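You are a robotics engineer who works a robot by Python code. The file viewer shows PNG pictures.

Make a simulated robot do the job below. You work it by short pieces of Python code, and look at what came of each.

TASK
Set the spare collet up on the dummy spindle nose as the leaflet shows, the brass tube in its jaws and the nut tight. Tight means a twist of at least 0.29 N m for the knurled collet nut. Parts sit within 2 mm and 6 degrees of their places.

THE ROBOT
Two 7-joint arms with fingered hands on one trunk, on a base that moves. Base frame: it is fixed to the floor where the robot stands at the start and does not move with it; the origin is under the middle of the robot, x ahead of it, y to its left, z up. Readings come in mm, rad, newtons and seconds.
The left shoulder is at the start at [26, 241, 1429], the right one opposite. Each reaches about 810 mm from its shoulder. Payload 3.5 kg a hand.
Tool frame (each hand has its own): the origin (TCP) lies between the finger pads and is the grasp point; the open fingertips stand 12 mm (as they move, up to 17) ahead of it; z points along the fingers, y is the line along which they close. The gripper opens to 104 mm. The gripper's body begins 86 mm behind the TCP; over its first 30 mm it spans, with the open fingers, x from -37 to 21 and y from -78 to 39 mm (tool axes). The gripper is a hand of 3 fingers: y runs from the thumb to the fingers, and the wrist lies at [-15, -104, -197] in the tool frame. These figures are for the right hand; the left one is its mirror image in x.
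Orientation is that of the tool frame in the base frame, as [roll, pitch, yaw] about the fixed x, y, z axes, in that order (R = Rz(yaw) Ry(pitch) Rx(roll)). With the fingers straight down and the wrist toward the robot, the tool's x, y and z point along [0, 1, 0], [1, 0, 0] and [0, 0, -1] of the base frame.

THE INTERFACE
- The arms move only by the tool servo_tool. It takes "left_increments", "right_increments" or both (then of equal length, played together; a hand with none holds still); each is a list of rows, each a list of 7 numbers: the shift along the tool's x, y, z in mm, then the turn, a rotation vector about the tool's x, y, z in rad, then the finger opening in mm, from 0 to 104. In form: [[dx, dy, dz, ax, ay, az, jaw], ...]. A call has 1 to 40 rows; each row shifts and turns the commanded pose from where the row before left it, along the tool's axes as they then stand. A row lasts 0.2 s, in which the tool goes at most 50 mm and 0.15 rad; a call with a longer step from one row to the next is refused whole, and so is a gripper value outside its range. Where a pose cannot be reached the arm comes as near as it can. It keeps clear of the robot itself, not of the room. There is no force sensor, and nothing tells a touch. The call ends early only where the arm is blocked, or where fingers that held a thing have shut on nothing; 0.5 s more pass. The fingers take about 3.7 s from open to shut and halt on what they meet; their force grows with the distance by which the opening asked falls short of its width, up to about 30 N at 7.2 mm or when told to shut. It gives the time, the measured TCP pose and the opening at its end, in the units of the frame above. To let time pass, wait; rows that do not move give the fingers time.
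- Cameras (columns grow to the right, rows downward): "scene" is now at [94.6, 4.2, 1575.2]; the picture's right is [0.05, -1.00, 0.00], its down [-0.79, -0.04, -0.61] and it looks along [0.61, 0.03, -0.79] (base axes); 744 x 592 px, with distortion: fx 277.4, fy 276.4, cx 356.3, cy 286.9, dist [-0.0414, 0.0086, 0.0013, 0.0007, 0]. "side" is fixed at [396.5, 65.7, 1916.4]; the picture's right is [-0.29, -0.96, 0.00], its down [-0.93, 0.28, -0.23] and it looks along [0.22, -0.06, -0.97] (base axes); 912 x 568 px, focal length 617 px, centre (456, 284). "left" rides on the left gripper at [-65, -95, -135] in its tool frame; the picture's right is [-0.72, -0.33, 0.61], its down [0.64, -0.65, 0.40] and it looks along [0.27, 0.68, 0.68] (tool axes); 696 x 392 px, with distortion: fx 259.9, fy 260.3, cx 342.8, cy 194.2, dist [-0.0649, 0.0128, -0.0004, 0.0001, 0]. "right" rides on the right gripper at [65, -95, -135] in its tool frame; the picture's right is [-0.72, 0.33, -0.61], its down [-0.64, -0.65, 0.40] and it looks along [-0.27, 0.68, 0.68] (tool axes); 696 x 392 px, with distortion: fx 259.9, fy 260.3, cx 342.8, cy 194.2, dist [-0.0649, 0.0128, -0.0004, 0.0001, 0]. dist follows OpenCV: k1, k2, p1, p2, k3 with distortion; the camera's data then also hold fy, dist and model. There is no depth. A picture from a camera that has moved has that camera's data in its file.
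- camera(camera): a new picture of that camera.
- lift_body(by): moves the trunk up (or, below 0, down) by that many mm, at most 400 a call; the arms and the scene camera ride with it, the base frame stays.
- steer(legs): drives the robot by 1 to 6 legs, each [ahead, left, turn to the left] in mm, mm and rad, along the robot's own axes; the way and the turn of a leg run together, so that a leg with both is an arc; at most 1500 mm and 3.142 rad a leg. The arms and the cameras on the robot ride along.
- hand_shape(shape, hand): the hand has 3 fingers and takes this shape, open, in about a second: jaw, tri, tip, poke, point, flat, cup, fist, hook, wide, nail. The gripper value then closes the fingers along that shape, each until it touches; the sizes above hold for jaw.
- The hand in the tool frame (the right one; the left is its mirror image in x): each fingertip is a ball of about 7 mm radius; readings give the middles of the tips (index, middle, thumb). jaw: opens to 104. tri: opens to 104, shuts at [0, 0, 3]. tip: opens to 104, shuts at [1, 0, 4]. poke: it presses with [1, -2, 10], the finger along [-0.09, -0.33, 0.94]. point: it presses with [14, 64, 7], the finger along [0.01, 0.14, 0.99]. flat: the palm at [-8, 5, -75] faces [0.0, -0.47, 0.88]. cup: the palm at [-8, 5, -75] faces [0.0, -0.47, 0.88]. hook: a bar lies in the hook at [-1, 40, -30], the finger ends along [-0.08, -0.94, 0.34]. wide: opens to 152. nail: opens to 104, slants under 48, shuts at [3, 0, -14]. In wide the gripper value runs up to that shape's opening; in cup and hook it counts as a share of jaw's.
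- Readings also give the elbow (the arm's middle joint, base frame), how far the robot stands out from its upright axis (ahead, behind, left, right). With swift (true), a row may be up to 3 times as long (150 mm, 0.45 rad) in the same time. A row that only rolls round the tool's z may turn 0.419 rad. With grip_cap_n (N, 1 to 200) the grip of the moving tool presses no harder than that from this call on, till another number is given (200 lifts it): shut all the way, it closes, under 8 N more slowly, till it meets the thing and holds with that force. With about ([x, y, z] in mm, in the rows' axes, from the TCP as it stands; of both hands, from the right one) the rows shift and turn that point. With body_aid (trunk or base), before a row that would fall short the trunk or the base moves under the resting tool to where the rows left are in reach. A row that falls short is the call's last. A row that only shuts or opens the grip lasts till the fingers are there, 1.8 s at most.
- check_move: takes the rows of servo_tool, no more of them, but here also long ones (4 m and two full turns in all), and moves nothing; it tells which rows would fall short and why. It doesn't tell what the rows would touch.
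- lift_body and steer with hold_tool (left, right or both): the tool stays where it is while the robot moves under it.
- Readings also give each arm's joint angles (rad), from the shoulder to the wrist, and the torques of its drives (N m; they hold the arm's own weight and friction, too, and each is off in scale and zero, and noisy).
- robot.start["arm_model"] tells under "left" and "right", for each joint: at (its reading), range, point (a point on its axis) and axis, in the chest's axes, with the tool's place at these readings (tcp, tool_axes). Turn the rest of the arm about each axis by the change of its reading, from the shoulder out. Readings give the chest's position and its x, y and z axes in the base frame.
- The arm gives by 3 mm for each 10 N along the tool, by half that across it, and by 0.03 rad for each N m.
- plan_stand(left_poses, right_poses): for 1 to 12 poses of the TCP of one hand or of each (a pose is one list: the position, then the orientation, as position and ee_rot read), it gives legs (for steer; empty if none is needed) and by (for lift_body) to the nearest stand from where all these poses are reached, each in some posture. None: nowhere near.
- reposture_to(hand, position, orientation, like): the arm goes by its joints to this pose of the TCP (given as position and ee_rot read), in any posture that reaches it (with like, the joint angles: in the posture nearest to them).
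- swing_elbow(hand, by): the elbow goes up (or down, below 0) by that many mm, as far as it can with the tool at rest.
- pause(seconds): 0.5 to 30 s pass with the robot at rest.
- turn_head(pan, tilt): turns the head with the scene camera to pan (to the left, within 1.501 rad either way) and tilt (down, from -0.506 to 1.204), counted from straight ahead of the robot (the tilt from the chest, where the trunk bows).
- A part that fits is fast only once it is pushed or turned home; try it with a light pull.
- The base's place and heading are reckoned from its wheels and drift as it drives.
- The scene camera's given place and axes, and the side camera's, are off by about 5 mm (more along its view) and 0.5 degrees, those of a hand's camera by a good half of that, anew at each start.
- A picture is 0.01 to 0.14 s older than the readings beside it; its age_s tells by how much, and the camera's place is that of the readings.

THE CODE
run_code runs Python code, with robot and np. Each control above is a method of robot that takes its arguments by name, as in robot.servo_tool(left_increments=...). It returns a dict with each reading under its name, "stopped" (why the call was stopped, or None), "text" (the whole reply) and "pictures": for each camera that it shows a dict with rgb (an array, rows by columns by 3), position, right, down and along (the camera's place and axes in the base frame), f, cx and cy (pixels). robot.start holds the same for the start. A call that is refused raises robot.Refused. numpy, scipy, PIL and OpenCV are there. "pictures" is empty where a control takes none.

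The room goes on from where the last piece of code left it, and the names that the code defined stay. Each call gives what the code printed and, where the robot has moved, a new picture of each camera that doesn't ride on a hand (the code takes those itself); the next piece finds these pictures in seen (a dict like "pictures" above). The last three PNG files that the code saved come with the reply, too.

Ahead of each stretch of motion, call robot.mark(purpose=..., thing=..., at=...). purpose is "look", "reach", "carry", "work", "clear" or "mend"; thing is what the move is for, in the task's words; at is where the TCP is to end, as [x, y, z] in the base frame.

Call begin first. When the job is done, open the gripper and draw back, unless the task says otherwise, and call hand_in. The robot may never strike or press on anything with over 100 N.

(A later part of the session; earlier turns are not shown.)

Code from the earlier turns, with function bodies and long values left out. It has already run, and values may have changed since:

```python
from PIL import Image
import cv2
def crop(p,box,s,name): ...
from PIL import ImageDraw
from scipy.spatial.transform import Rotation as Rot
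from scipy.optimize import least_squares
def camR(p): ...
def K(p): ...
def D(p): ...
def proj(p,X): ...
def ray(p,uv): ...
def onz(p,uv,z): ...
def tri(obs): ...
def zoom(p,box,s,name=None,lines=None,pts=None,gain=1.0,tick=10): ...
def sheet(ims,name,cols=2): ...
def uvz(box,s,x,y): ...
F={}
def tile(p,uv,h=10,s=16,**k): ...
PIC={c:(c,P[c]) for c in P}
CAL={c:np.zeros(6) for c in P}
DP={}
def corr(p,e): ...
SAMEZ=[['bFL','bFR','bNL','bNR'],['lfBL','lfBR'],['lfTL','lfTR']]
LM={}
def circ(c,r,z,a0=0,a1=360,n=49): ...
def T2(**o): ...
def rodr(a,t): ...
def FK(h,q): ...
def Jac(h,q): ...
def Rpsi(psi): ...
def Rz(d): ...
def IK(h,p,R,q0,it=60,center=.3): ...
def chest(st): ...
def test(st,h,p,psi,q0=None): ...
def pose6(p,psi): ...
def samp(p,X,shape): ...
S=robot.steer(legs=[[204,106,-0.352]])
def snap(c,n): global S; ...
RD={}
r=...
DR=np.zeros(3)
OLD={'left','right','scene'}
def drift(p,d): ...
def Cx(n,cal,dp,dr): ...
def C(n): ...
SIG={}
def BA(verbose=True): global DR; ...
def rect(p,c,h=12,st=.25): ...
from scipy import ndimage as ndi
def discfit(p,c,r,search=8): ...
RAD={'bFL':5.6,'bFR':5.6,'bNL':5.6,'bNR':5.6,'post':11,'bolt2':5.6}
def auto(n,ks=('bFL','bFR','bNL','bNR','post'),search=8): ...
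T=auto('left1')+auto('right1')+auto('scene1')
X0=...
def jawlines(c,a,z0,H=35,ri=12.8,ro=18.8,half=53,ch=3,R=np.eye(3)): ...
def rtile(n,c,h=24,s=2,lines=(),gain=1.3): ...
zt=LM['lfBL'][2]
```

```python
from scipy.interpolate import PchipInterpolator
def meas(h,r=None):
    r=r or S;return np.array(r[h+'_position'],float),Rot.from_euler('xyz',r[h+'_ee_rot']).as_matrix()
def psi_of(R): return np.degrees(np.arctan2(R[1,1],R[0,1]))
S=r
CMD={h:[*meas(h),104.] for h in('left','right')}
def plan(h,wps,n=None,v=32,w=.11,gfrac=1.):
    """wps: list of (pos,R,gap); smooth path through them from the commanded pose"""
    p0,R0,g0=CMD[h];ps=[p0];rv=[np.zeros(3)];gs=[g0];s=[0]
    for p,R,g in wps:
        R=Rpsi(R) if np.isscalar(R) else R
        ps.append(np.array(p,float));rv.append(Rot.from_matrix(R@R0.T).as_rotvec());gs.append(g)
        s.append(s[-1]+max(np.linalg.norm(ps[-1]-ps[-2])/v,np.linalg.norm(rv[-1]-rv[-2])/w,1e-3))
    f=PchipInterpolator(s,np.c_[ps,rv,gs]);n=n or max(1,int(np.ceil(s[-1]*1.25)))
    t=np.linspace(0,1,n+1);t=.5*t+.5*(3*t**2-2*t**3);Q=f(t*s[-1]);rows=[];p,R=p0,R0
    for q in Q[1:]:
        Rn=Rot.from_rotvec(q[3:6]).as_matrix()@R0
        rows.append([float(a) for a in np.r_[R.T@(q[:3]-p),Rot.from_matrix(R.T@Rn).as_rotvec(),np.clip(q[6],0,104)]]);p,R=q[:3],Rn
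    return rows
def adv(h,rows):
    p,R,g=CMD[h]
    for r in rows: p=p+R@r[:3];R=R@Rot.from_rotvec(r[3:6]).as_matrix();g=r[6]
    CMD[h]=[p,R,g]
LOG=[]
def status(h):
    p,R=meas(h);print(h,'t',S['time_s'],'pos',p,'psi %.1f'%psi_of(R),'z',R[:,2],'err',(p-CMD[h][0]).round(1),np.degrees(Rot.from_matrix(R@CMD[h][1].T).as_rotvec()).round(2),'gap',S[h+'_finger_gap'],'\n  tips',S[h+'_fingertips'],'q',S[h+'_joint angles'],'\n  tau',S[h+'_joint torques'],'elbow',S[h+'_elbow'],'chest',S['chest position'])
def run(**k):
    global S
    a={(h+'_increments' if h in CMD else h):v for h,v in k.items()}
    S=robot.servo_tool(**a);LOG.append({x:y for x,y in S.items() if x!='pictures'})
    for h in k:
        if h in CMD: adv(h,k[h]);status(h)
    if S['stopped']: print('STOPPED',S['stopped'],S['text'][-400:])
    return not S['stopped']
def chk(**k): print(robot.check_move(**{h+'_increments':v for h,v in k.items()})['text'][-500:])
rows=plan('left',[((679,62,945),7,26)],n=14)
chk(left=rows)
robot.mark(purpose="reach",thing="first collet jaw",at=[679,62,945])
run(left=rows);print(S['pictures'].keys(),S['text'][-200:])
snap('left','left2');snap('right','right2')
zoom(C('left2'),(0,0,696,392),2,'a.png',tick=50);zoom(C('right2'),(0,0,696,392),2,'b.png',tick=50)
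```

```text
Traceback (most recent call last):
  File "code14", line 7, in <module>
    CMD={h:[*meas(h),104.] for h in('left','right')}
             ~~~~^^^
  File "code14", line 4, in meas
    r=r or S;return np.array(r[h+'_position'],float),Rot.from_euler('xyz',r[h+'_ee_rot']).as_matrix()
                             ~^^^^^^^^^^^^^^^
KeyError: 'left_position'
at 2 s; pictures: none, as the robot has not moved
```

```python
from scipy.interpolate import PchipInterpolator
S={'left_position':[623.6,89.0,1170.5],'left_ee_rot':[-3.142,0,1.212],'right_position':[553.5,-235.8,1075.9],'right_ee_rot':[3.141,0.001,1.213]}
def snap(c,n):
    r=robot.camera(camera=c);PIC[n]=(c,r['pictures'][c]);RD[n]={k:v for k,v in S.items() if k!='pictures'}
CMD={h:[*meas(h),104.] for h in('left','right')}
def plan(h,wps,n=None,v=32,w=.11):
    p0,R0,g0=CMD[h];ps=[p0];rv=[np.zeros(3)];gs=[g0];s=[0]
    for p,R,g in wps:
        R=Rpsi(R) if np.isscalar(R) else R
        ps.append(np.array(p,float));rv.append(Rot.from_matrix(R@R0.T).as_rotvec());gs.append(g)
        s.append(s[-1]+max(np.linalg.norm(ps[-1]-ps[-2])/v,np.linalg.norm(rv[-1]-rv[-2])/w,1e-3))
    f=PchipInterpolator(s,np.c_[ps,rv,gs]);n=n or max(1,int(np.ceil(s[-1]*1.25)))
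    t=np.linspace(0,1,n+1);t=.5*t+.5*(3*t**2-2*t**3);Q=f(t*s[-1]);rows=[];p,R=p0,R0
    for q in Q[1:]:
        Rn=Rot.from_rotvec(q[3:6]).as_matrix()@R0
        rows.append([float(a) for a in np.r_[R.T@(q[:3]-p),Rot.from_matrix(R.T@Rn).as_rotvec(),np.clip(q[6],0,104)]]);p,R=q[:3],Rn
    return rows
def adv(h,rows):
    p,R,g=CMD[h]
    for r in rows: p=p+R@r[:3];R=R@Rot.from_rotvec(r[3:6]).as_matrix();g=r[6]
    CMD[h]=[p,R,g]
LOG=[]
def status(h):
    p,R=meas(h);print(h,'t',S['time_s'],'pos',p,'psi %.1f'%psi_of(R),'z',R[:,2],'err',(p-CMD[h][0]).round(1),np.degrees(Rot.from_matrix(R@CMD[h][1].T).as_rotvec()).round(2),'gap',S[h+'_finger_gap'],'\n  tips',S[h+'_fingertips'],'q',S[h+'_joint angles'],'\n  tau',S[h+'_joint torques'],'elbow',S[h+'_elbow'],'chest',S['chest position'])
def run(**k):
    global S
    a={(h+'_increments' if h in CMD else h):v for h,v in k.items()}
    S=robot.servo_tool(**a);LOG.append({x:y for x,y in S.items() if x!='pictures'})
    for h in k:
        if h in CMD: adv(h,k[h]);status(h)
    if S['stopped']: print('STOPPED',S['stopped'],S['text'][-400:])
    return not S['stopped']
def chk(**k): print(robot.check_move(**{h+'_increments':v for h,v in k.items()})['text'][-500:])
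rows=plan('left',[((679,62,945),7,26)],n=14)
chk(left=rows)
robot.mark(purpose="reach",thing="first collet jaw",at=[679,62,945])
run(left=rows);print(S['pictures'].keys(),S['text'][-200:])
snap('left','left2');snap('right','right2')
zoom(C('left2'),(0,0,696,392),2,'a.png',tick=50);zoom(C('left2'),(300,170,440,300),8,'b.png',gain=1.3)
```

```text
every row is in reach
left fingertips at the last pose, as now bent (base frame): [[738.0, 64.0, 941.0], [737.0, 81.0, 940.0], [621.0, 55.0, 942.0]]
left t 5.6 pos [680.5  64.3 944.8] psi 7.3 z [-0.001  0.002 -1.   ] err [ 1.5  2.3 -0.2] [0.11 0.05 0.29] gap 28.0 
  tips [[-6.1, 17.9, 3.0], [11.6, 20.0, 2.3], [-0.8, -21.2, 1.5]] q [0.225, 0.215, -0.653, 1.635, -0.291, -1.4, 1.161] 
  tau [7.91, -1.62, 2.57, 4.08, -0.39, 0.45, 0.0] elbow [419.4, 300.6, 1139.3] chest [221.8, 64.6, 1428.5]
dict_keys([]) ds out: [498.0, 240.0, 358.0, 456.0]
chest position: [221.8, 64.6, 1428.5]
chest axes: [[0.9364, -0.3505, -0.0172], [0.3505, 0.9365, -0.0003], [0.0162, -0.0058, 0.9999]]
head pan, tilt: [0.054, 0.916]
at 6 s; pictures: scene, side, a.png, b.png
```

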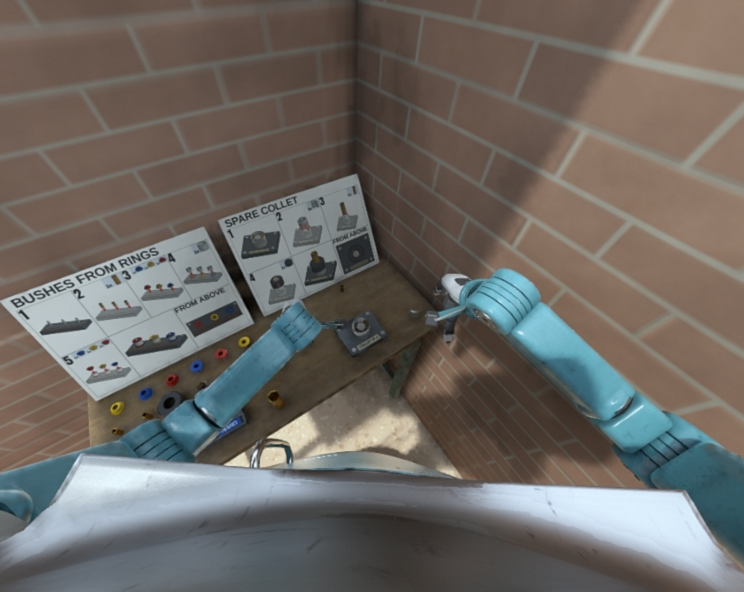

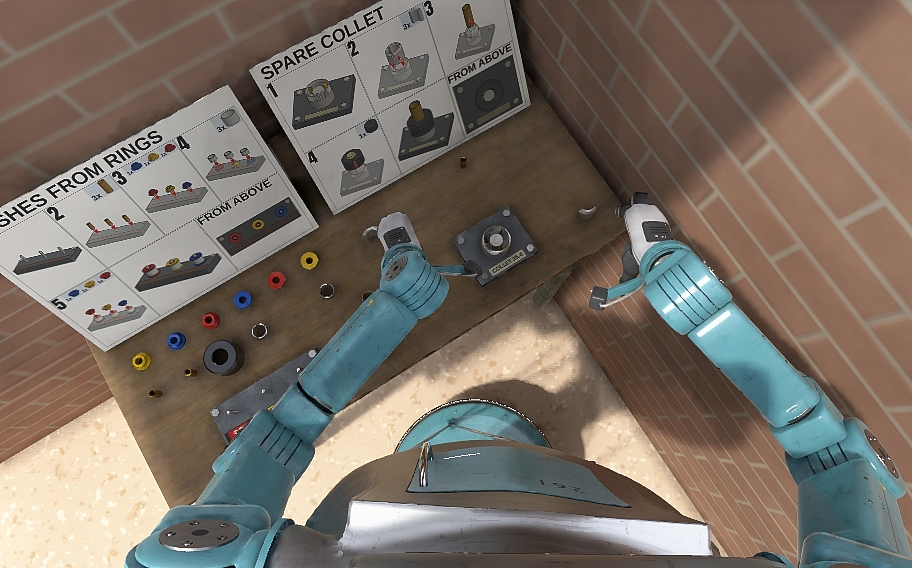

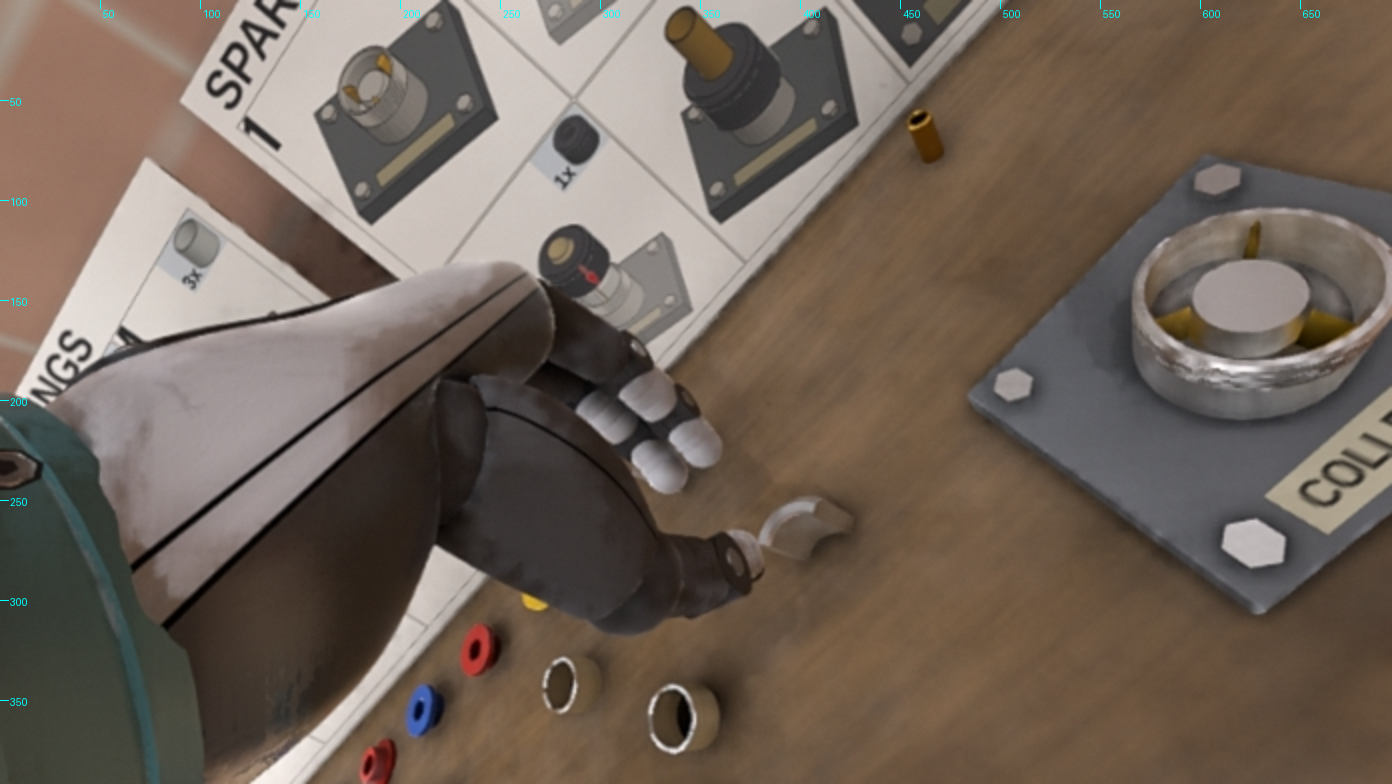

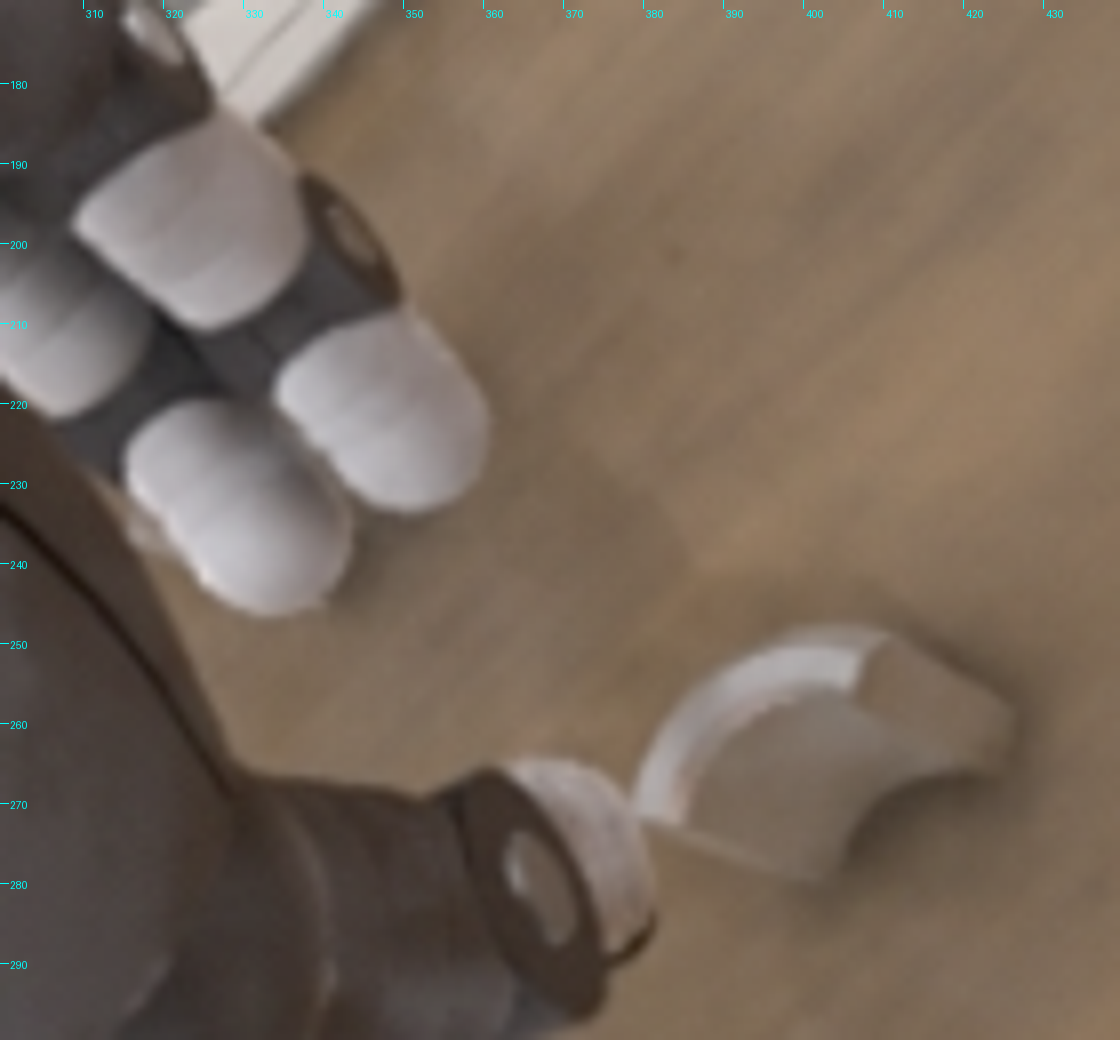

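```python
T=auto('left2',('bFL','bFR','bNL','post'))
for k,uv in {'ring1':(335.5,359),'lfTL':(90,50.5)}.items(): print(k,proj(C('left2'),LM[k]));T.append(tile(C('left2'),uv,h=21,s=6))
sheet(T,'a.png',3)
def tipsW(n,h):
    p,R=meas(h,RD[n]);return p+np.array(RD[n][h+'_fingertips'])@R.T
def ball(pic,c,r):
    d=c-pic['position'];d/=np.linalg.norm(d);a=np.cross(d,[0,0,1]);a/=np.linalg.norm(a);b=np.cross(d,a);t=np.linspace(0,2*np.pi,33)
    return c+r*(np.outer(np.cos(t),a)+np.outer(np.sin(t),b))
print(proj(C('left2'),tipsW('left2','left')),proj(PIC['left2'][1],tipsW('left2','left')))
p,R=meas('left');print(R.T@(PIC['left2'][1]['position']-p))
zoom(C('left2'),(300,190,440,300),9,'b.png',gain=1.3,lines=[ball(C('left2'),c,7) for c in tipsW('left2','left')]+jawlines((665,60.2),7,zt,half=50))
zoom(C('left2'),(556,90,696,220),9,'c.png',gain=1.3)
```

```text
left2 bFL [506.1 191.8] [-1.15 -2.65]
left2 bFR [608.4  89.1] [-1.15 -1.9 ]
left2 bNL [626.1 270.9] [-0.65 -2.4 ]
left2 post [623.1 147.1] [-1. -2.]
ring1 [[332.29  358.942]]
lfTL [[87.767 51.547]]
[[351.789 219.917]
 [332.545 232.482]
 [366.577 270.724]] [[350.349 221.361]
 [331.574 233.558]
 [364.372 270.962]]
[ -65.294  -95.973 -135.574]
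at 6 s; pictures: a.png, b.png, c.png
```

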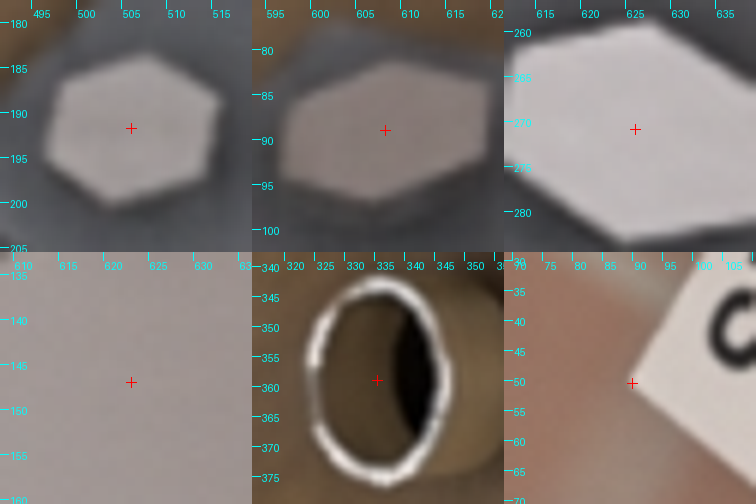

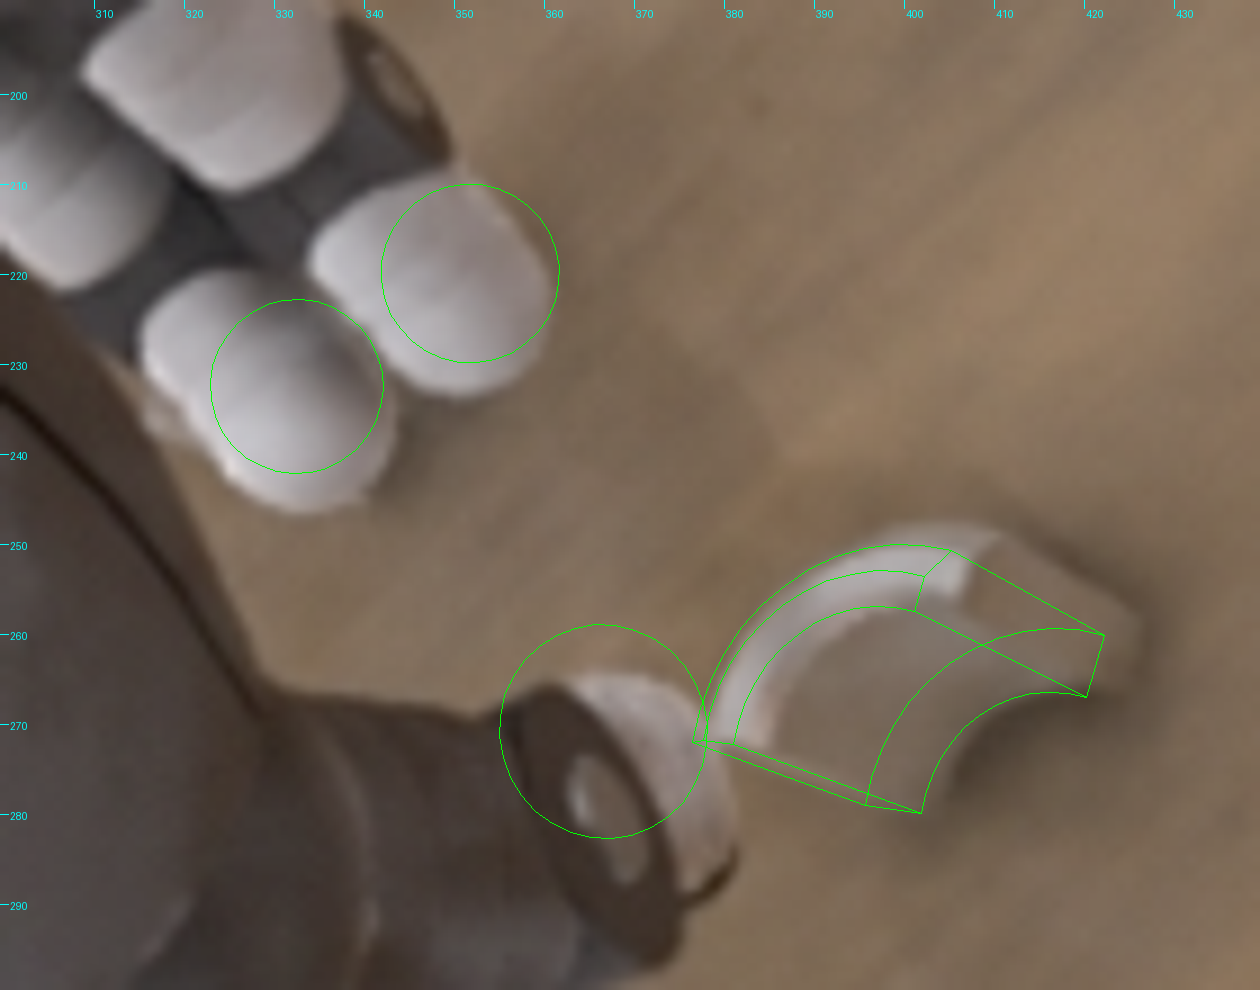

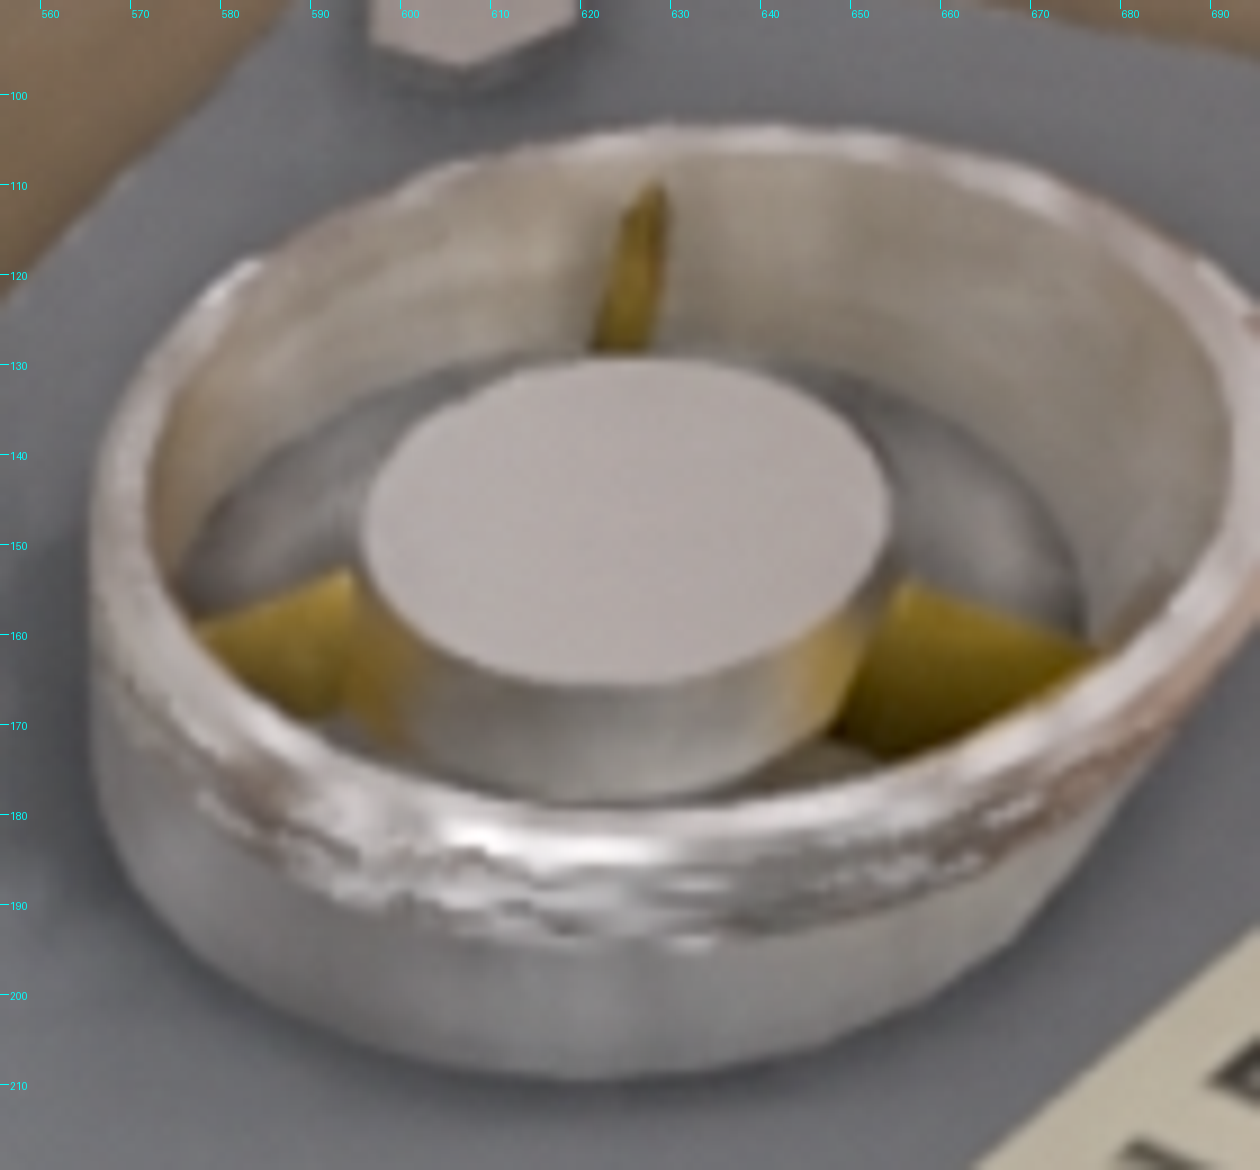

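```python
def edgefit(p,c,r,w=1.5,sign=-1,angs=None,ch=0):
    c=np.array(c,float)
    for it in range(3):
        a=np.radians(angs if angs is not None else np.arange(0,360,5));rr=r+np.arange(-w,w+.01,.1)
        X=np.stack([c[0]+np.outer(np.cos(a),rr),c[1]+np.outer(np.sin(a),rr),np.full((len(a),len(rr)),c[2])],-1)
        uv=proj(p,X.reshape(-1,3));g=ndi.map_coordinates(p['rgb'][...,ch].astype(float),[uv[:,1],uv[:,0]],order=3).reshape(X.shape[:2])
        d=ndi.gaussian_filter1d(g,2,axis=1,order=1);d=d*sign if sign else np.abs(d);E=X[np.arange(len(a)),d.argmax(1)][:,:2]
        s=least_squares(lambda x:np.linalg.norm(E-x[:2],axis=1)-x[2],[c[0],c[1],r],loss='soft_l1',f_scale=.4)
        c[:2]=s.x[:2];r=s.x[2]
    return c,r
def auto(n,ks=('bFL','bFR','bNL','bNR','post'),search=5):
    T=[]
    for k in ks:
        uv,d=discfit(C(n),LM[k],RAD[k],search);c,r=edgefit(C(n),LM[k]+d,RAD[k]);uv=proj(C(n),c)[0];F[k][n]=uv
        print(n,k,uv.round(1),(c-LM[k])[:2].round(2),'r %.2f'%r);T.append(rtile(n,c,h=16,lines=[circ(c,r,0)]))
    return T
RAD['post']=11.3
auto('left2',('bFL','bFR','bNL','post'));auto('right1');auto('left1');auto('side')
F['ring1']['left2']=(335.7,359.2);F['lfTL']['left2']=(89.3,50.6)
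TIPS=[('left2','left',0,(350.6,223.5)),('left2','left',1,(333.3,236.3))]
import inspect
def BA(verbose=True):
    global DR
    cams=list(CAL); ks=[k for k in F if len(F[k])>1]; pics=sorted({n for k in ks for n in F[k] if PIC[n][0]!='side'})
    X0=[tri([(C(n),np.array(uv)) for n,uv in F[k].items()])[0] for k in ks]
    x0=np.r_[np.concatenate([CAL[c] for c in cams]),np.concatenate([DP.get(n,np.zeros(6)) for n in pics]),np.ravel(X0),DR]
    def un(x):
        return ({c:x[6*i:6*i+6] for i,c in enumerate(cams)},{n:x[6*(4+i):6*(5+i)] for i,n in enumerate(pics)},dict(zip(ks,x[6*(4+len(pics)):-3].reshape(-1,3))),x[-3:])
    alln=sorted({n for k in ks for n in F[k]});TW=[tipsW(n,h)[i] for n,h,i,uv in TIPS]
    def res(x):
        cal,dp,X,dr=un(x); r=[]
        for n in alln:
            q=Cx(n,cal,dp,dr); kk=[k for k in ks if n in F[k]]
            r+=list(((proj(q,[X[k] for k in kk])-np.array([F[k][n] for k in kk]))/np.array([[SIG.get(k,.5 if k[:2]=='lf' else .25)] for k in kk])).ravel())
        for (n,h,i,uv),W in zip(TIPS,TW): r+=list((proj(Cx(n,cal,{},dr),W)[0]-uv)/1.2)
        for c in cams:
            s=1 if c in('side','scene') else .6
            r+=list(cal[c]/(s*np.array([3.5,3.5,6,.006,.006,.006])))
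        for n in pics: r+=list(dp[n]/np.array([.3,.3,.3,.0008,.0008,.0008]))
        r+=list(dr/[4,4,.008])
        for g in SAMEZ:
            z=np.array([X[k][2] for k in g if k in X]); r+=list((z-z.mean())/.1)
        return np.array(r)
    s=least_squares(res,x0,x_scale='jac',loss='soft_l1',f_scale=2,max_nfev=8)
    cal,dp,X,DR=un(s.x); CAL.update(cal); DP.update(dp); LM.update(X)
    sd=un(np.sqrt(np.diag(np.linalg.inv(s.jac.T@s.jac))))
    print('cost',s.cost,len(s.fun)-len(s.x),'drift',DR)
    for c in cams: print(c,cal[c][:3],np.degrees(cal[c][3:]),'sd',sd[0][c][:3].round(1),np.degrees(sd[0][c][3:]).round(2))
    for k in ks:
        if verbose or k in('post','tubeTop','lfBL'): print(k,X[k].round(1),'sd',sd[2][k].round(1),'maxres %.2f'%max(np.abs(proj(C(n),X[k])[0]-uv).max() for n,uv in F[k].items()))
    print('tips',[(proj(Cx(n,CAL,{},DR),W)[0]-uv).round(1) for (n,h,i,uv),W in zip(TIPS,TW)])
BA();zt=LM['lfBL'][2]
N=LM['post']
L=[circ(N,11.4,N[2]),circ(N,20.7,N[2]+6),(circ(N,11.4,N[2]-8),(255,0,0)),(circ(N,19.7,N[2]-8),(255,0,0)),circ(N,24.5,N[2]-28)]
L+=[(np.r_[circ(N,12,N[2]+2,a,a,1),circ(N,20,N[2]+2,a,a,1)],(0,0,255)) for a in(75.3,195.3,-44.7)]
zoom(C('left2'),(556,90,696,220),9,'c.png',gain=1.3,lines=L)
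zoom(C('right1'),(105,122,180,192),15,'b.png',gain=1.3,lines=L)
sheet([rtile(n,(676,60,zt+34.5),s=3) for n in('side','left1','left2','right')],'a.png',2)
```

```text
left2 bFL [506.  191.8] [-1.08 -2.6 ] r 5.97
left2 bFR [608.  89.] [-0.96 -1.82] r 5.93
left2 bNL [626.1 271. ] [-0.68 -2.34] r 5.96
left2 post [623.3 147.1] [-1.06 -2.06] r 11.13
right1 bFL [ 97.4 128.2] [-0.12 -0.04] r 6.11
right1 bFR [189.3 147.8] [ 0.13 -0.06] r 5.95
right1 bNL [ 80.6 188.1] [-0.17  0.04] r 6.11
right1 bNR [184.1 199.7] [ 0.16 -0.15] r 6.14
right1 post [143.6 154.4] [0.08 0.25] r 11.41
left1 bFL [476.3 208.1] [ 0.13 -0.09] r 5.92
left1 bFR [492.6 155.9] [ 0.25 -0.23] r 5.82
left1 bNL [530.9 218.2] [0.06 0.01] r 5.92
left1 bNR [546.3 159.1] [ 0.09 -0.17] r 5.89
left1 post [507.7 177.4] [ 0.06 -0.07] r 11.40
side bFL [460.2 239.9] [0.02 0.1 ] r 5.99
side bFR [506.1 212.4] [-0.11  0.21] r 5.97
side bNL [483.7 275.5] [ 0.1 -0.1] r 5.84
side bNR [529.8 247.3] [ 0.25 -0.18] r 6.13
side post [495.9 239.5] [0.12 0.11] r 11.20
cost 54.184177308517306 125 drift [-1.799 -2.283 -0.003]
scene [-0.47   0.591 -0.996] [0.18  0.101 0.048] sd [2.1 2.1 2.2] [0.15 0.15 0.14]
right [ 0.265 -1.214 -2.759] [-0.002  0.129  0.049] sd [1.4 1.2 1.7] [0.14 0.12 0.13]
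left [-1.407  1.159  4.764] [-0.081  0.07   0.158] sd [0.7 1.  1.7] [0.11 0.12 0.12]
side [ 0.095  2.147 -2.965] [-0.525 -0.071 -0.029] sd [2.6 3.  2.5] [0.18 0.15 0.15]
bFL [686.4 -32.1 884.4] sd [1.4 1.  2. ] maxres 0.35
bFR [ 711.4 -123.7  884.6] sd [1.5 1.2 2. ] maxres 0.24
bNL [613.8 -51.9 884.4] sd [1.3 1.1 2. ] maxres 0.71
bNR [ 638.7 -143.7  884.1] sd [1.4 1.3 2. ] maxres 0.24
post [662.7 -87.9 908.4] sd [1.4 1.1 2. ] maxres 0.68
tubeTop [537.2 161.  935.1] sd [1.3 0.9 1.9] maxres 0.26
yel [729.1 231.  879.2] sd [1.7 1.1 2.6] maxres 0.21
ring1 [633.5 147.5 884.2] sd [1.3 0.9 1.9] maxres 0.44
lfBL [802.2 170.6 867.2] sd [2.  1.2 2.4] maxres 0.51
lfBR [ 906.3 -236.   867.2] sd [2.4 1.8 2.4] maxres 0.82
lfTL [ 944.2  206.  1130.8] sd [2.  1.3 1.9] maxres 0.42
lfTR [1047.4 -198.1 1130.8] sd [3.1 1.9 1.9] maxres 0.18
bolt2 [568.6 262.8 890.7] sd [1.5 1.1 2.5] maxres 0.11
tips [array([ 1.7, -3.5]), array([-0.3, -3.7])]
at 6 s; pictures: c.png, b.png, a.png
```

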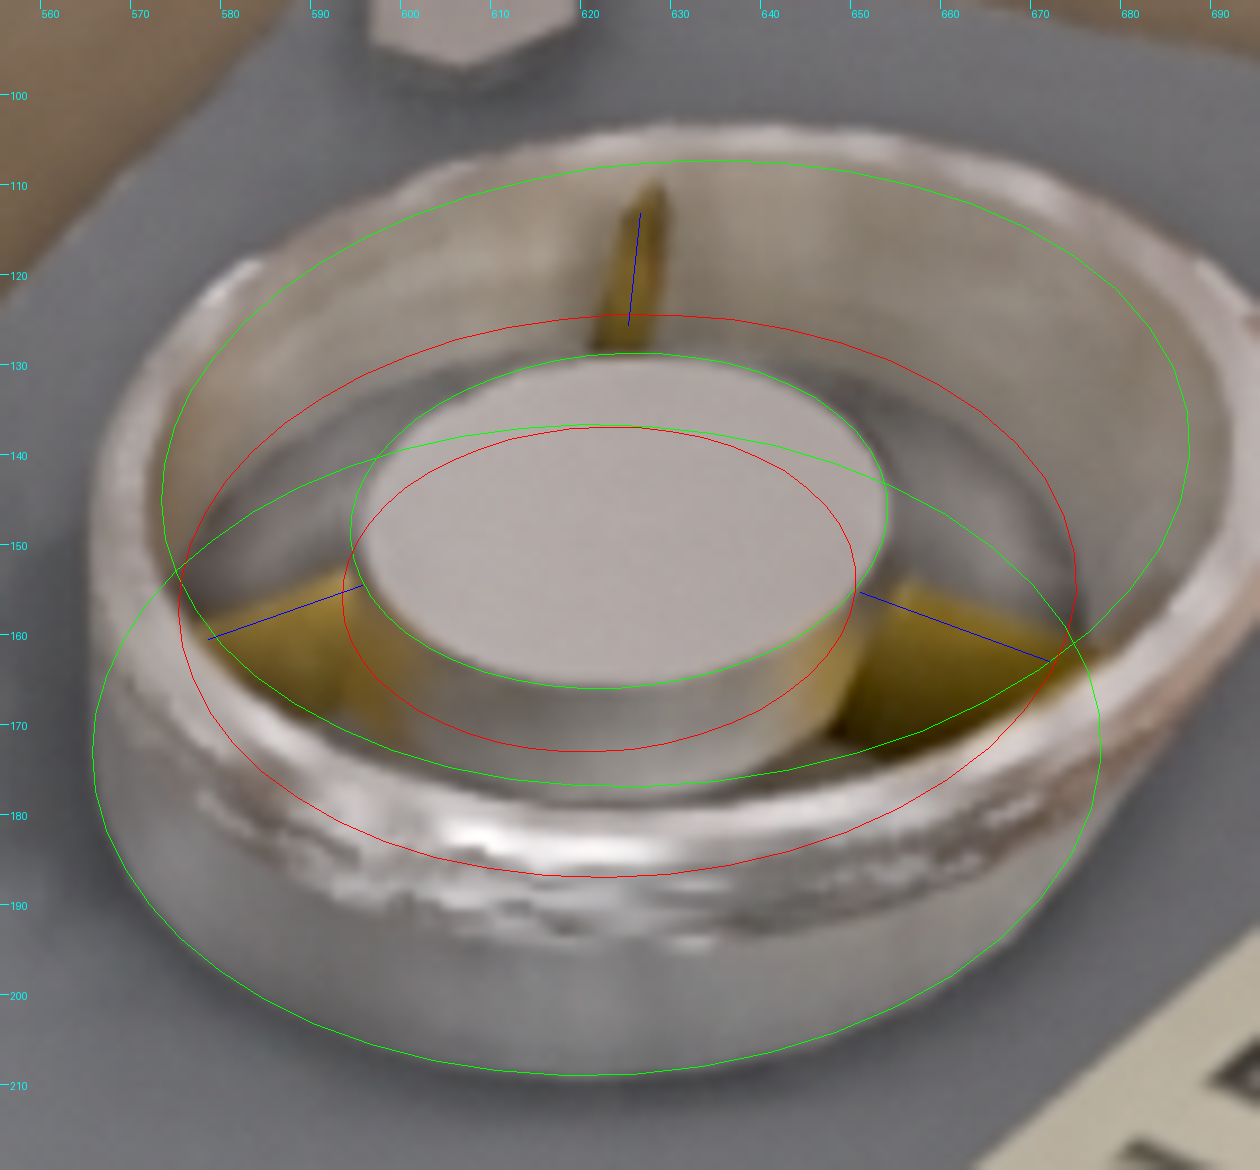

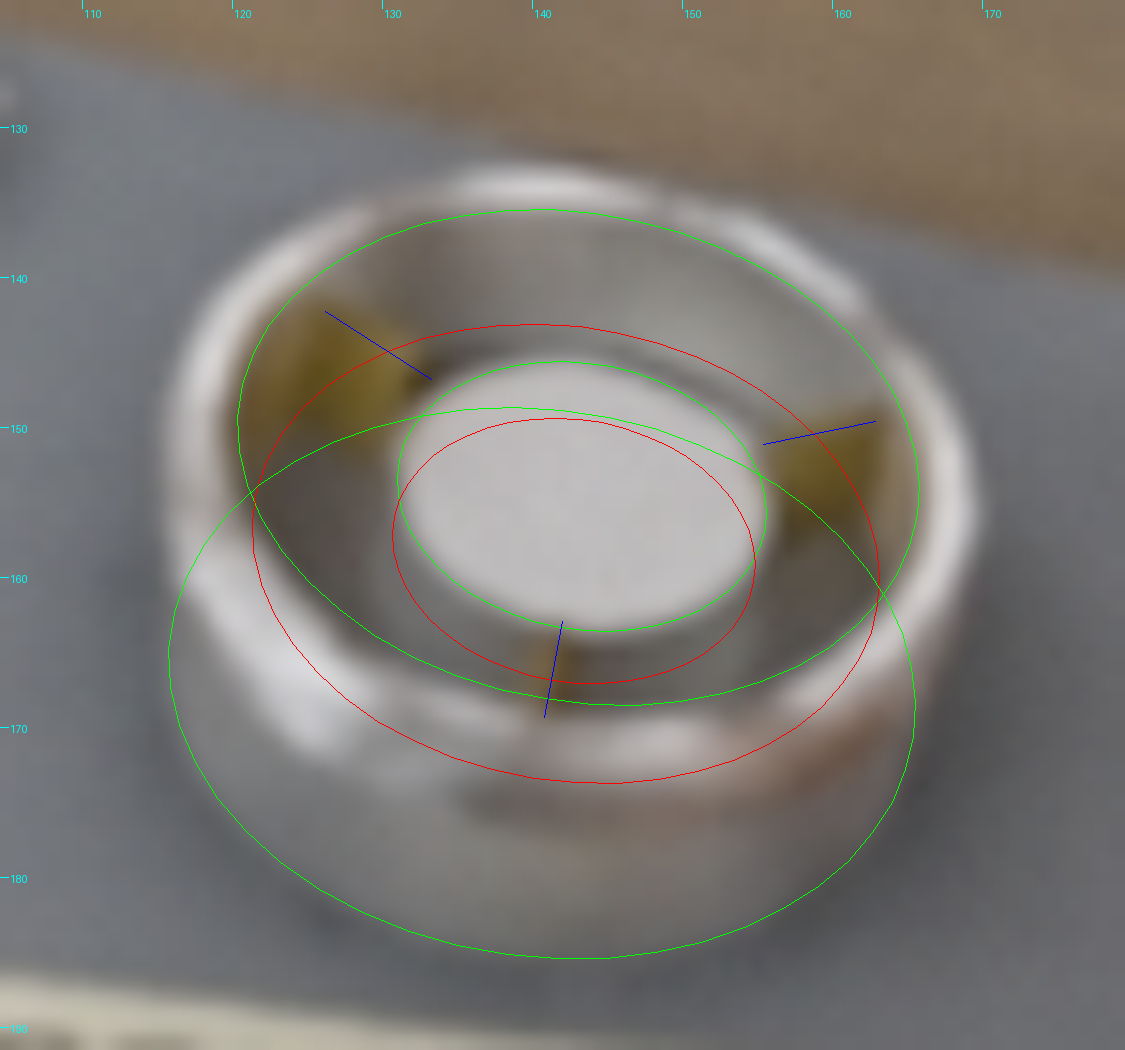

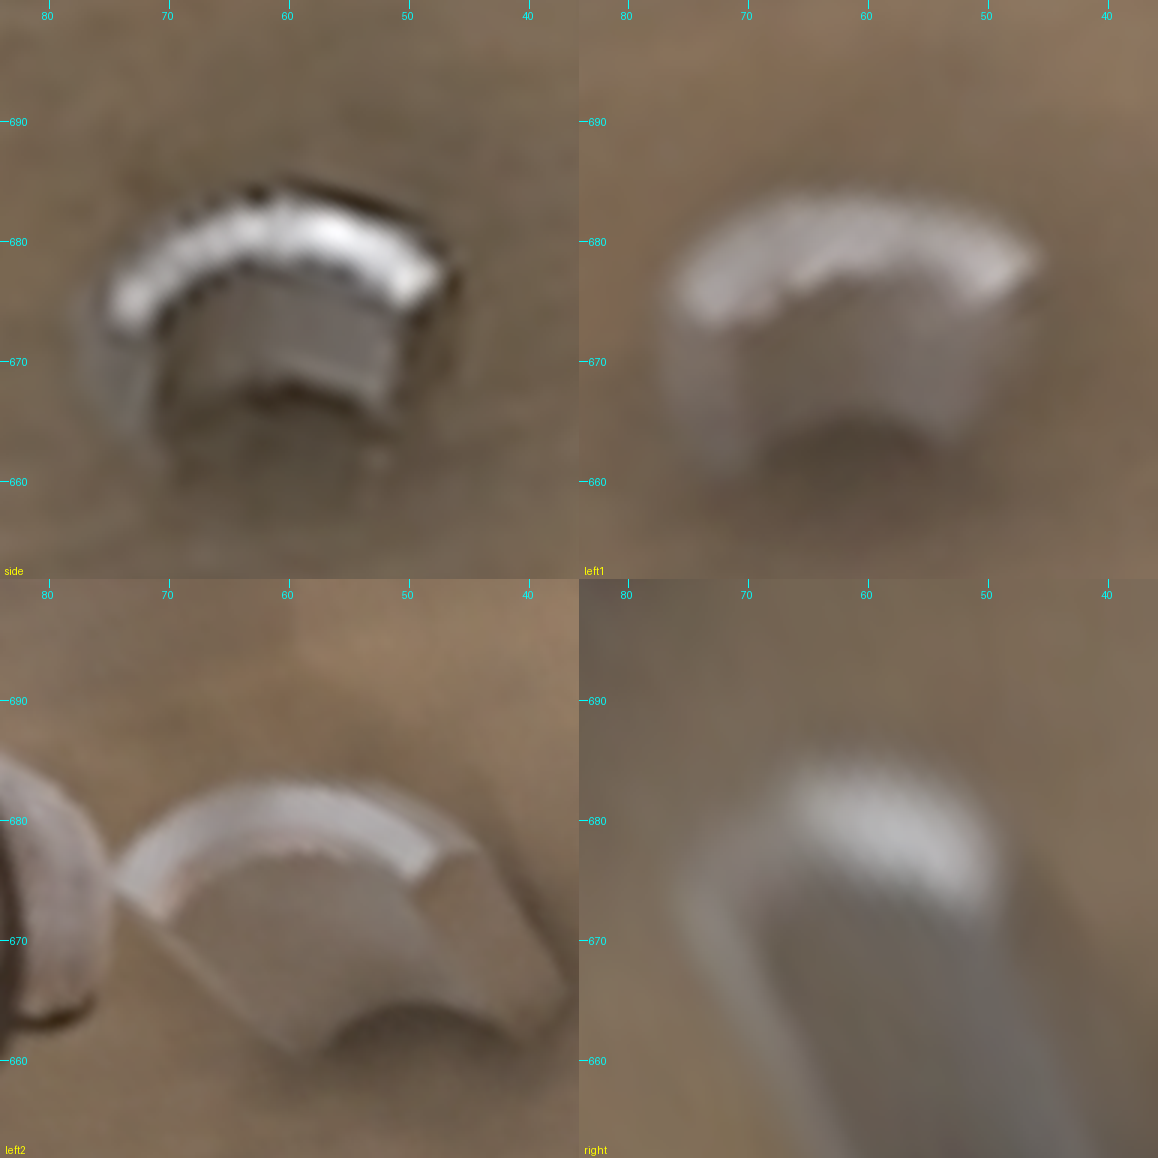

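```python
snap('left','left2b');print(PIC['left2b'][1]['position'],PIC['left2'][1]['position'],PIC['left2b'][1]['along'],PIC['left2'][1]['along'])
PIC['left2']=PIC['left2b'];auto('left2',('bFL','bFR','bNL','post'))
for c in CAL: CAL[c]=np.r_[CAL[c][:6],0,0,0,0]
def Cx(n,cal,dp,dr):
    c,p=PIC[n];e=cal[c];q=corr(p,e[:6]+dp.get(n,np.zeros(6)))
    q['fy']=p.get('fy',p['f'])*(1+e[6]);q['f']=p['f']*(1+e[6]);q['cx']=p['cx']-.5+e[7];q['cy']=p['cy']-.5+e[8];q['dist']=D(p)+[e[9],0,0,0,0]
    return drift(q,dr) if (n in OLD or c=='side') else q
def BA(verbose=True,sf=.006,sc=1.5,sk=.004,st=2.):
    global DR
    cams=list(CAL); ks=[k for k in F if len(F[k])>1]; pics=sorted({n for k in ks for n in F[k] if PIC[n][0]!='side'})
    X0=[tri([(C(n),np.array(uv)) for n,uv in F[k].items()])[0] for k in ks]
    x=np.r_[np.concatenate([CAL[c] for c in cams]),np.concatenate([DP.get(n,np.zeros(6)) for n in pics]),np.ravel(X0),DR]
    def un(x):
        return ({c:x[10*i:10*i+10] for i,c in enumerate(cams)},{n:x[40+6*i:46+6*i] for i,n in enumerate(pics)},dict(zip(ks,x[40+6*len(pics):-3].reshape(-1,3))),x[-3:])
    alln=sorted({n for k in ks for n in F[k]});TW=[tipsW(n,h)[i] for n,h,i,uv in TIPS]
    def res(x):
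        cal,dp,X,dr=un(x); r=[]
        for n in alln:
            q=Cx(n,cal,dp,dr); kk=[k for k in ks if n in F[k]]
            r+=list(((proj(q,[X[k] for k in kk])-np.array([F[k][n] for k in kk]))/np.array([[SIG.get(k,.5 if k[:2]=='lf' else .25)] for k in kk])).ravel())
        for (n,h,i,uv),W in zip(TIPS,TW): r+=list((proj(Cx(n,cal,{},dr),W)[0]-uv)/st)
        for c in cams:
            s=1 if c in('side','scene') else .6
            r+=list(cal[c]/np.r_[s*np.array([3.5,3.5,6,.006,.006,.006]),sf,sc,sc,sk if c!='side' else 1e-4])
        for n in pics: r+=list(dp[n]/np.array([.3,.3,.3,.001,.001,.001]))
        r+=list(dr/[4,4,.008])
        for g in SAMEZ:
            z=np.array([X[k][2] for k in g if k in X]); r+=list((z-z.mean())/.1)
        return np.array(r)
    for it in range(3):
        r0=res(x);J=np.array([(res(x+1e-5*e)-r0)/1e-5 for e in np.eye(len(x))]).T;x=x-np.linalg.lstsq(J,r0,rcond=None)[0]
    cal,dp,X,DR=un(x); CAL.update(cal); DP.update(dp); LM.update(X)
    sd=un(np.sqrt(np.diag(np.linalg.inv(J.T@J))))
    print('chi2',(res(x)**2).sum(),len(r0)-len(x),'drift',DR)
    for c in cams: print(c,cal[c][:3],np.degrees(cal[c][3:6]),cal[c][6:],'sd',sd[0][c][:3].round(1),np.degrees(sd[0][c][3:6]).round(2),sd[0][c][6:])
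    for k in ks:
        if verbose or k in('post','tubeTop','lfBL'): print(k,X[k].round(1),'sd',sd[2][k].round(1),'maxres %.2f'%max(np.abs(proj(C(n),X[k])[0]-uv).max() for n,uv in F[k].items()))
    print('tips',[(proj(Cx(n,CAL,{},DR),W)[0]-uv).round(1) for (n,h,i,uv),W in zip(TIPS,TW)])
BA(False,1e-4,.01,1e-4);BA()
```

```text
[ 593.7  -12.9 1080.3] [ 593.7  -12.9 1080.3] [ 0.644  0.355 -0.678] [ 0.644  0.355 -0.678]
left2 bFL [506.  191.8] [-0.06 -0.22] r 5.97
left2 bFR [608.  89.] [-0.15  0.05] r 5.91
left2 bNL [626.1 271. ] [-0.1  -0.26] r 5.96
left2 post [623.3 147.1] [-0.19 -0.17] r 11.12
chi2 44.249398574952814 125 drift [-3.701 -3.291 -0.003]
scene [-0.365 -0.754 -0.964] [ 0.289  0.149 -0.038] [-0. -0.  0. -0.] sd [2.1 2.1 2.1] [0.14 0.15 0.13] [0.   0.01 0.01 0.  ]
right [ 1.355 -1.383  0.491] [0.021 0.195 0.018] [ 0. -0. -0. -0.] sd [1.3 1.2 1.5] [0.13 0.12 0.13] [0.   0.01 0.01 0.  ]
left [-1.057 -0.746  6.585] [0.034 0.081 0.042] [ 0. -0.  0.  0.] sd [0.9 0.8 1.5] [0.1  0.1  0.11] [0.   0.01 0.01 0.  ]
side [ 0.371  1.586 -4.281] [-0.299 -0.079 -0.059] [-0. -0. -0. -0.] sd [2.6 2.7 2.4] [0.15 0.15 0.14] [0.   0.01 0.01 0.  ]
post [665.5 -91.3 905.4] sd [1.1 0.9 1.6] maxres 0.23
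tubeTop [538.6 159.  932.5] sd [1.1 0.9 1.5] maxres 0.22
lfBL [804.8 168.5 864.7] sd [1.6 1.1 2. ] maxres 0.58
tips [array([ 0.7, -0.4]), array([-1.5, -0.7])]
chi2 40.22770323569213 125 drift [-3.78  -3.088 -0.002]
scene [-0.683  0.098  0.249] [ 0.217  0.116 -0.037] [-0.001 -0.614  0.729 -0.   ] sd [2.3 2.3 3.9] [0.2  0.22 0.14] [0.004 1.092 1.021 0.004]
right [ 1.346 -1.219  0.238] [0.012 0.142 0.014] [ 0.001 -0.84   0.063  0.   ] sd [1.5 1.3 2.1] [0.16 0.15 0.13] [0.004 0.962 0.93  0.002]
left [-1.302 -0.717  4.474] [0.04  0.079 0.021] [ 0.003 -0.45   0.541 -0.   ] sd [0.9 0.9 2. ] [0.14 0.14 0.12] [0.003 0.822 0.747 0.002]
side [ 0.535  1.633 -1.36 ] [-0.217 -0.026 -0.039] [-0.002 -0.028 -0.854 -0.   ] sd [2.6 2.8 4.6] [0.19 0.18 0.15] [0.004 1.393 1.379 0.   ]
bFL [688.6 -35.8 882.7] sd [1.3 1.  1.9] maxres 0.12
bFR [ 714.  -128.1  882.7] sd [1.4 1.1 1.9] maxres 0.17
bNL [615.4 -55.8 882.7] sd [1.2 1.  1.9] maxres 0.13
bNR [ 640.6 -147.9  882.7] sd [1.3 1.1 1.9] maxres 0.28
post [664.6 -92.  907. ] sd [1.3 1.  1.9] maxres 0.24
tubeTop [538.1 157.9 933.8] sd [1.2 1.2 1.7] maxres 0.21
yel [731. 228. 877.] sd [1.6 1.5 2.3] maxres 0.14
ring1 [635.  144.2 882.9] sd [1.2 1.2 1.8] maxres 0.37
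lfBL [803.7 167.  866.3] sd [1.9 1.5 2.3] maxres 0.55
lfBR [ 909.1 -240.8  866.3] sd [2.4 1.7 2.3] maxres 0.61
lfTL [ 946.1  203.8 1130.3] sd [2.  1.6 1.9] maxres 0.19
lfTR [1050.9 -202.2 1130.3] sd [3.3 1.8 1.9] maxres 0.16
bolt2 [569.8 259.7 888.6] sd [1.4 1.6 2.4] maxres 0.07
tips [array([ 0.5, -0.1]), array([-1.5, -0.5])]
at 6 s; pictures: none, as the robot has not moved
```

```python
zt=LM['lfBL'][2];N=LM['post']
def enh(p,box):
    q=dict(p);a=p['rgb'].astype(float);b=a[int(box[1]):int(box[3]),int(box[0]):int(box[2])].reshape(-1,3)
    lo,hi=np.percentile(b,1,axis=0),np.percentile(b,97,axis=0);q['rgb']=np.clip((a-lo)/(hi-lo)*235+10,0,255).astype(np.uint8);return q
box=(372,238,434,290)
zoom(enh(C('left2'),(381,238,434,290)),box,20,'a.png',tick=5)
sheet([rtile(n,(678,57,zt+34.5),s=3) for n in('side','left1','left2','right')],'b.png',2)
```

```text
at 6 s; pictures: a.png, b.png
```

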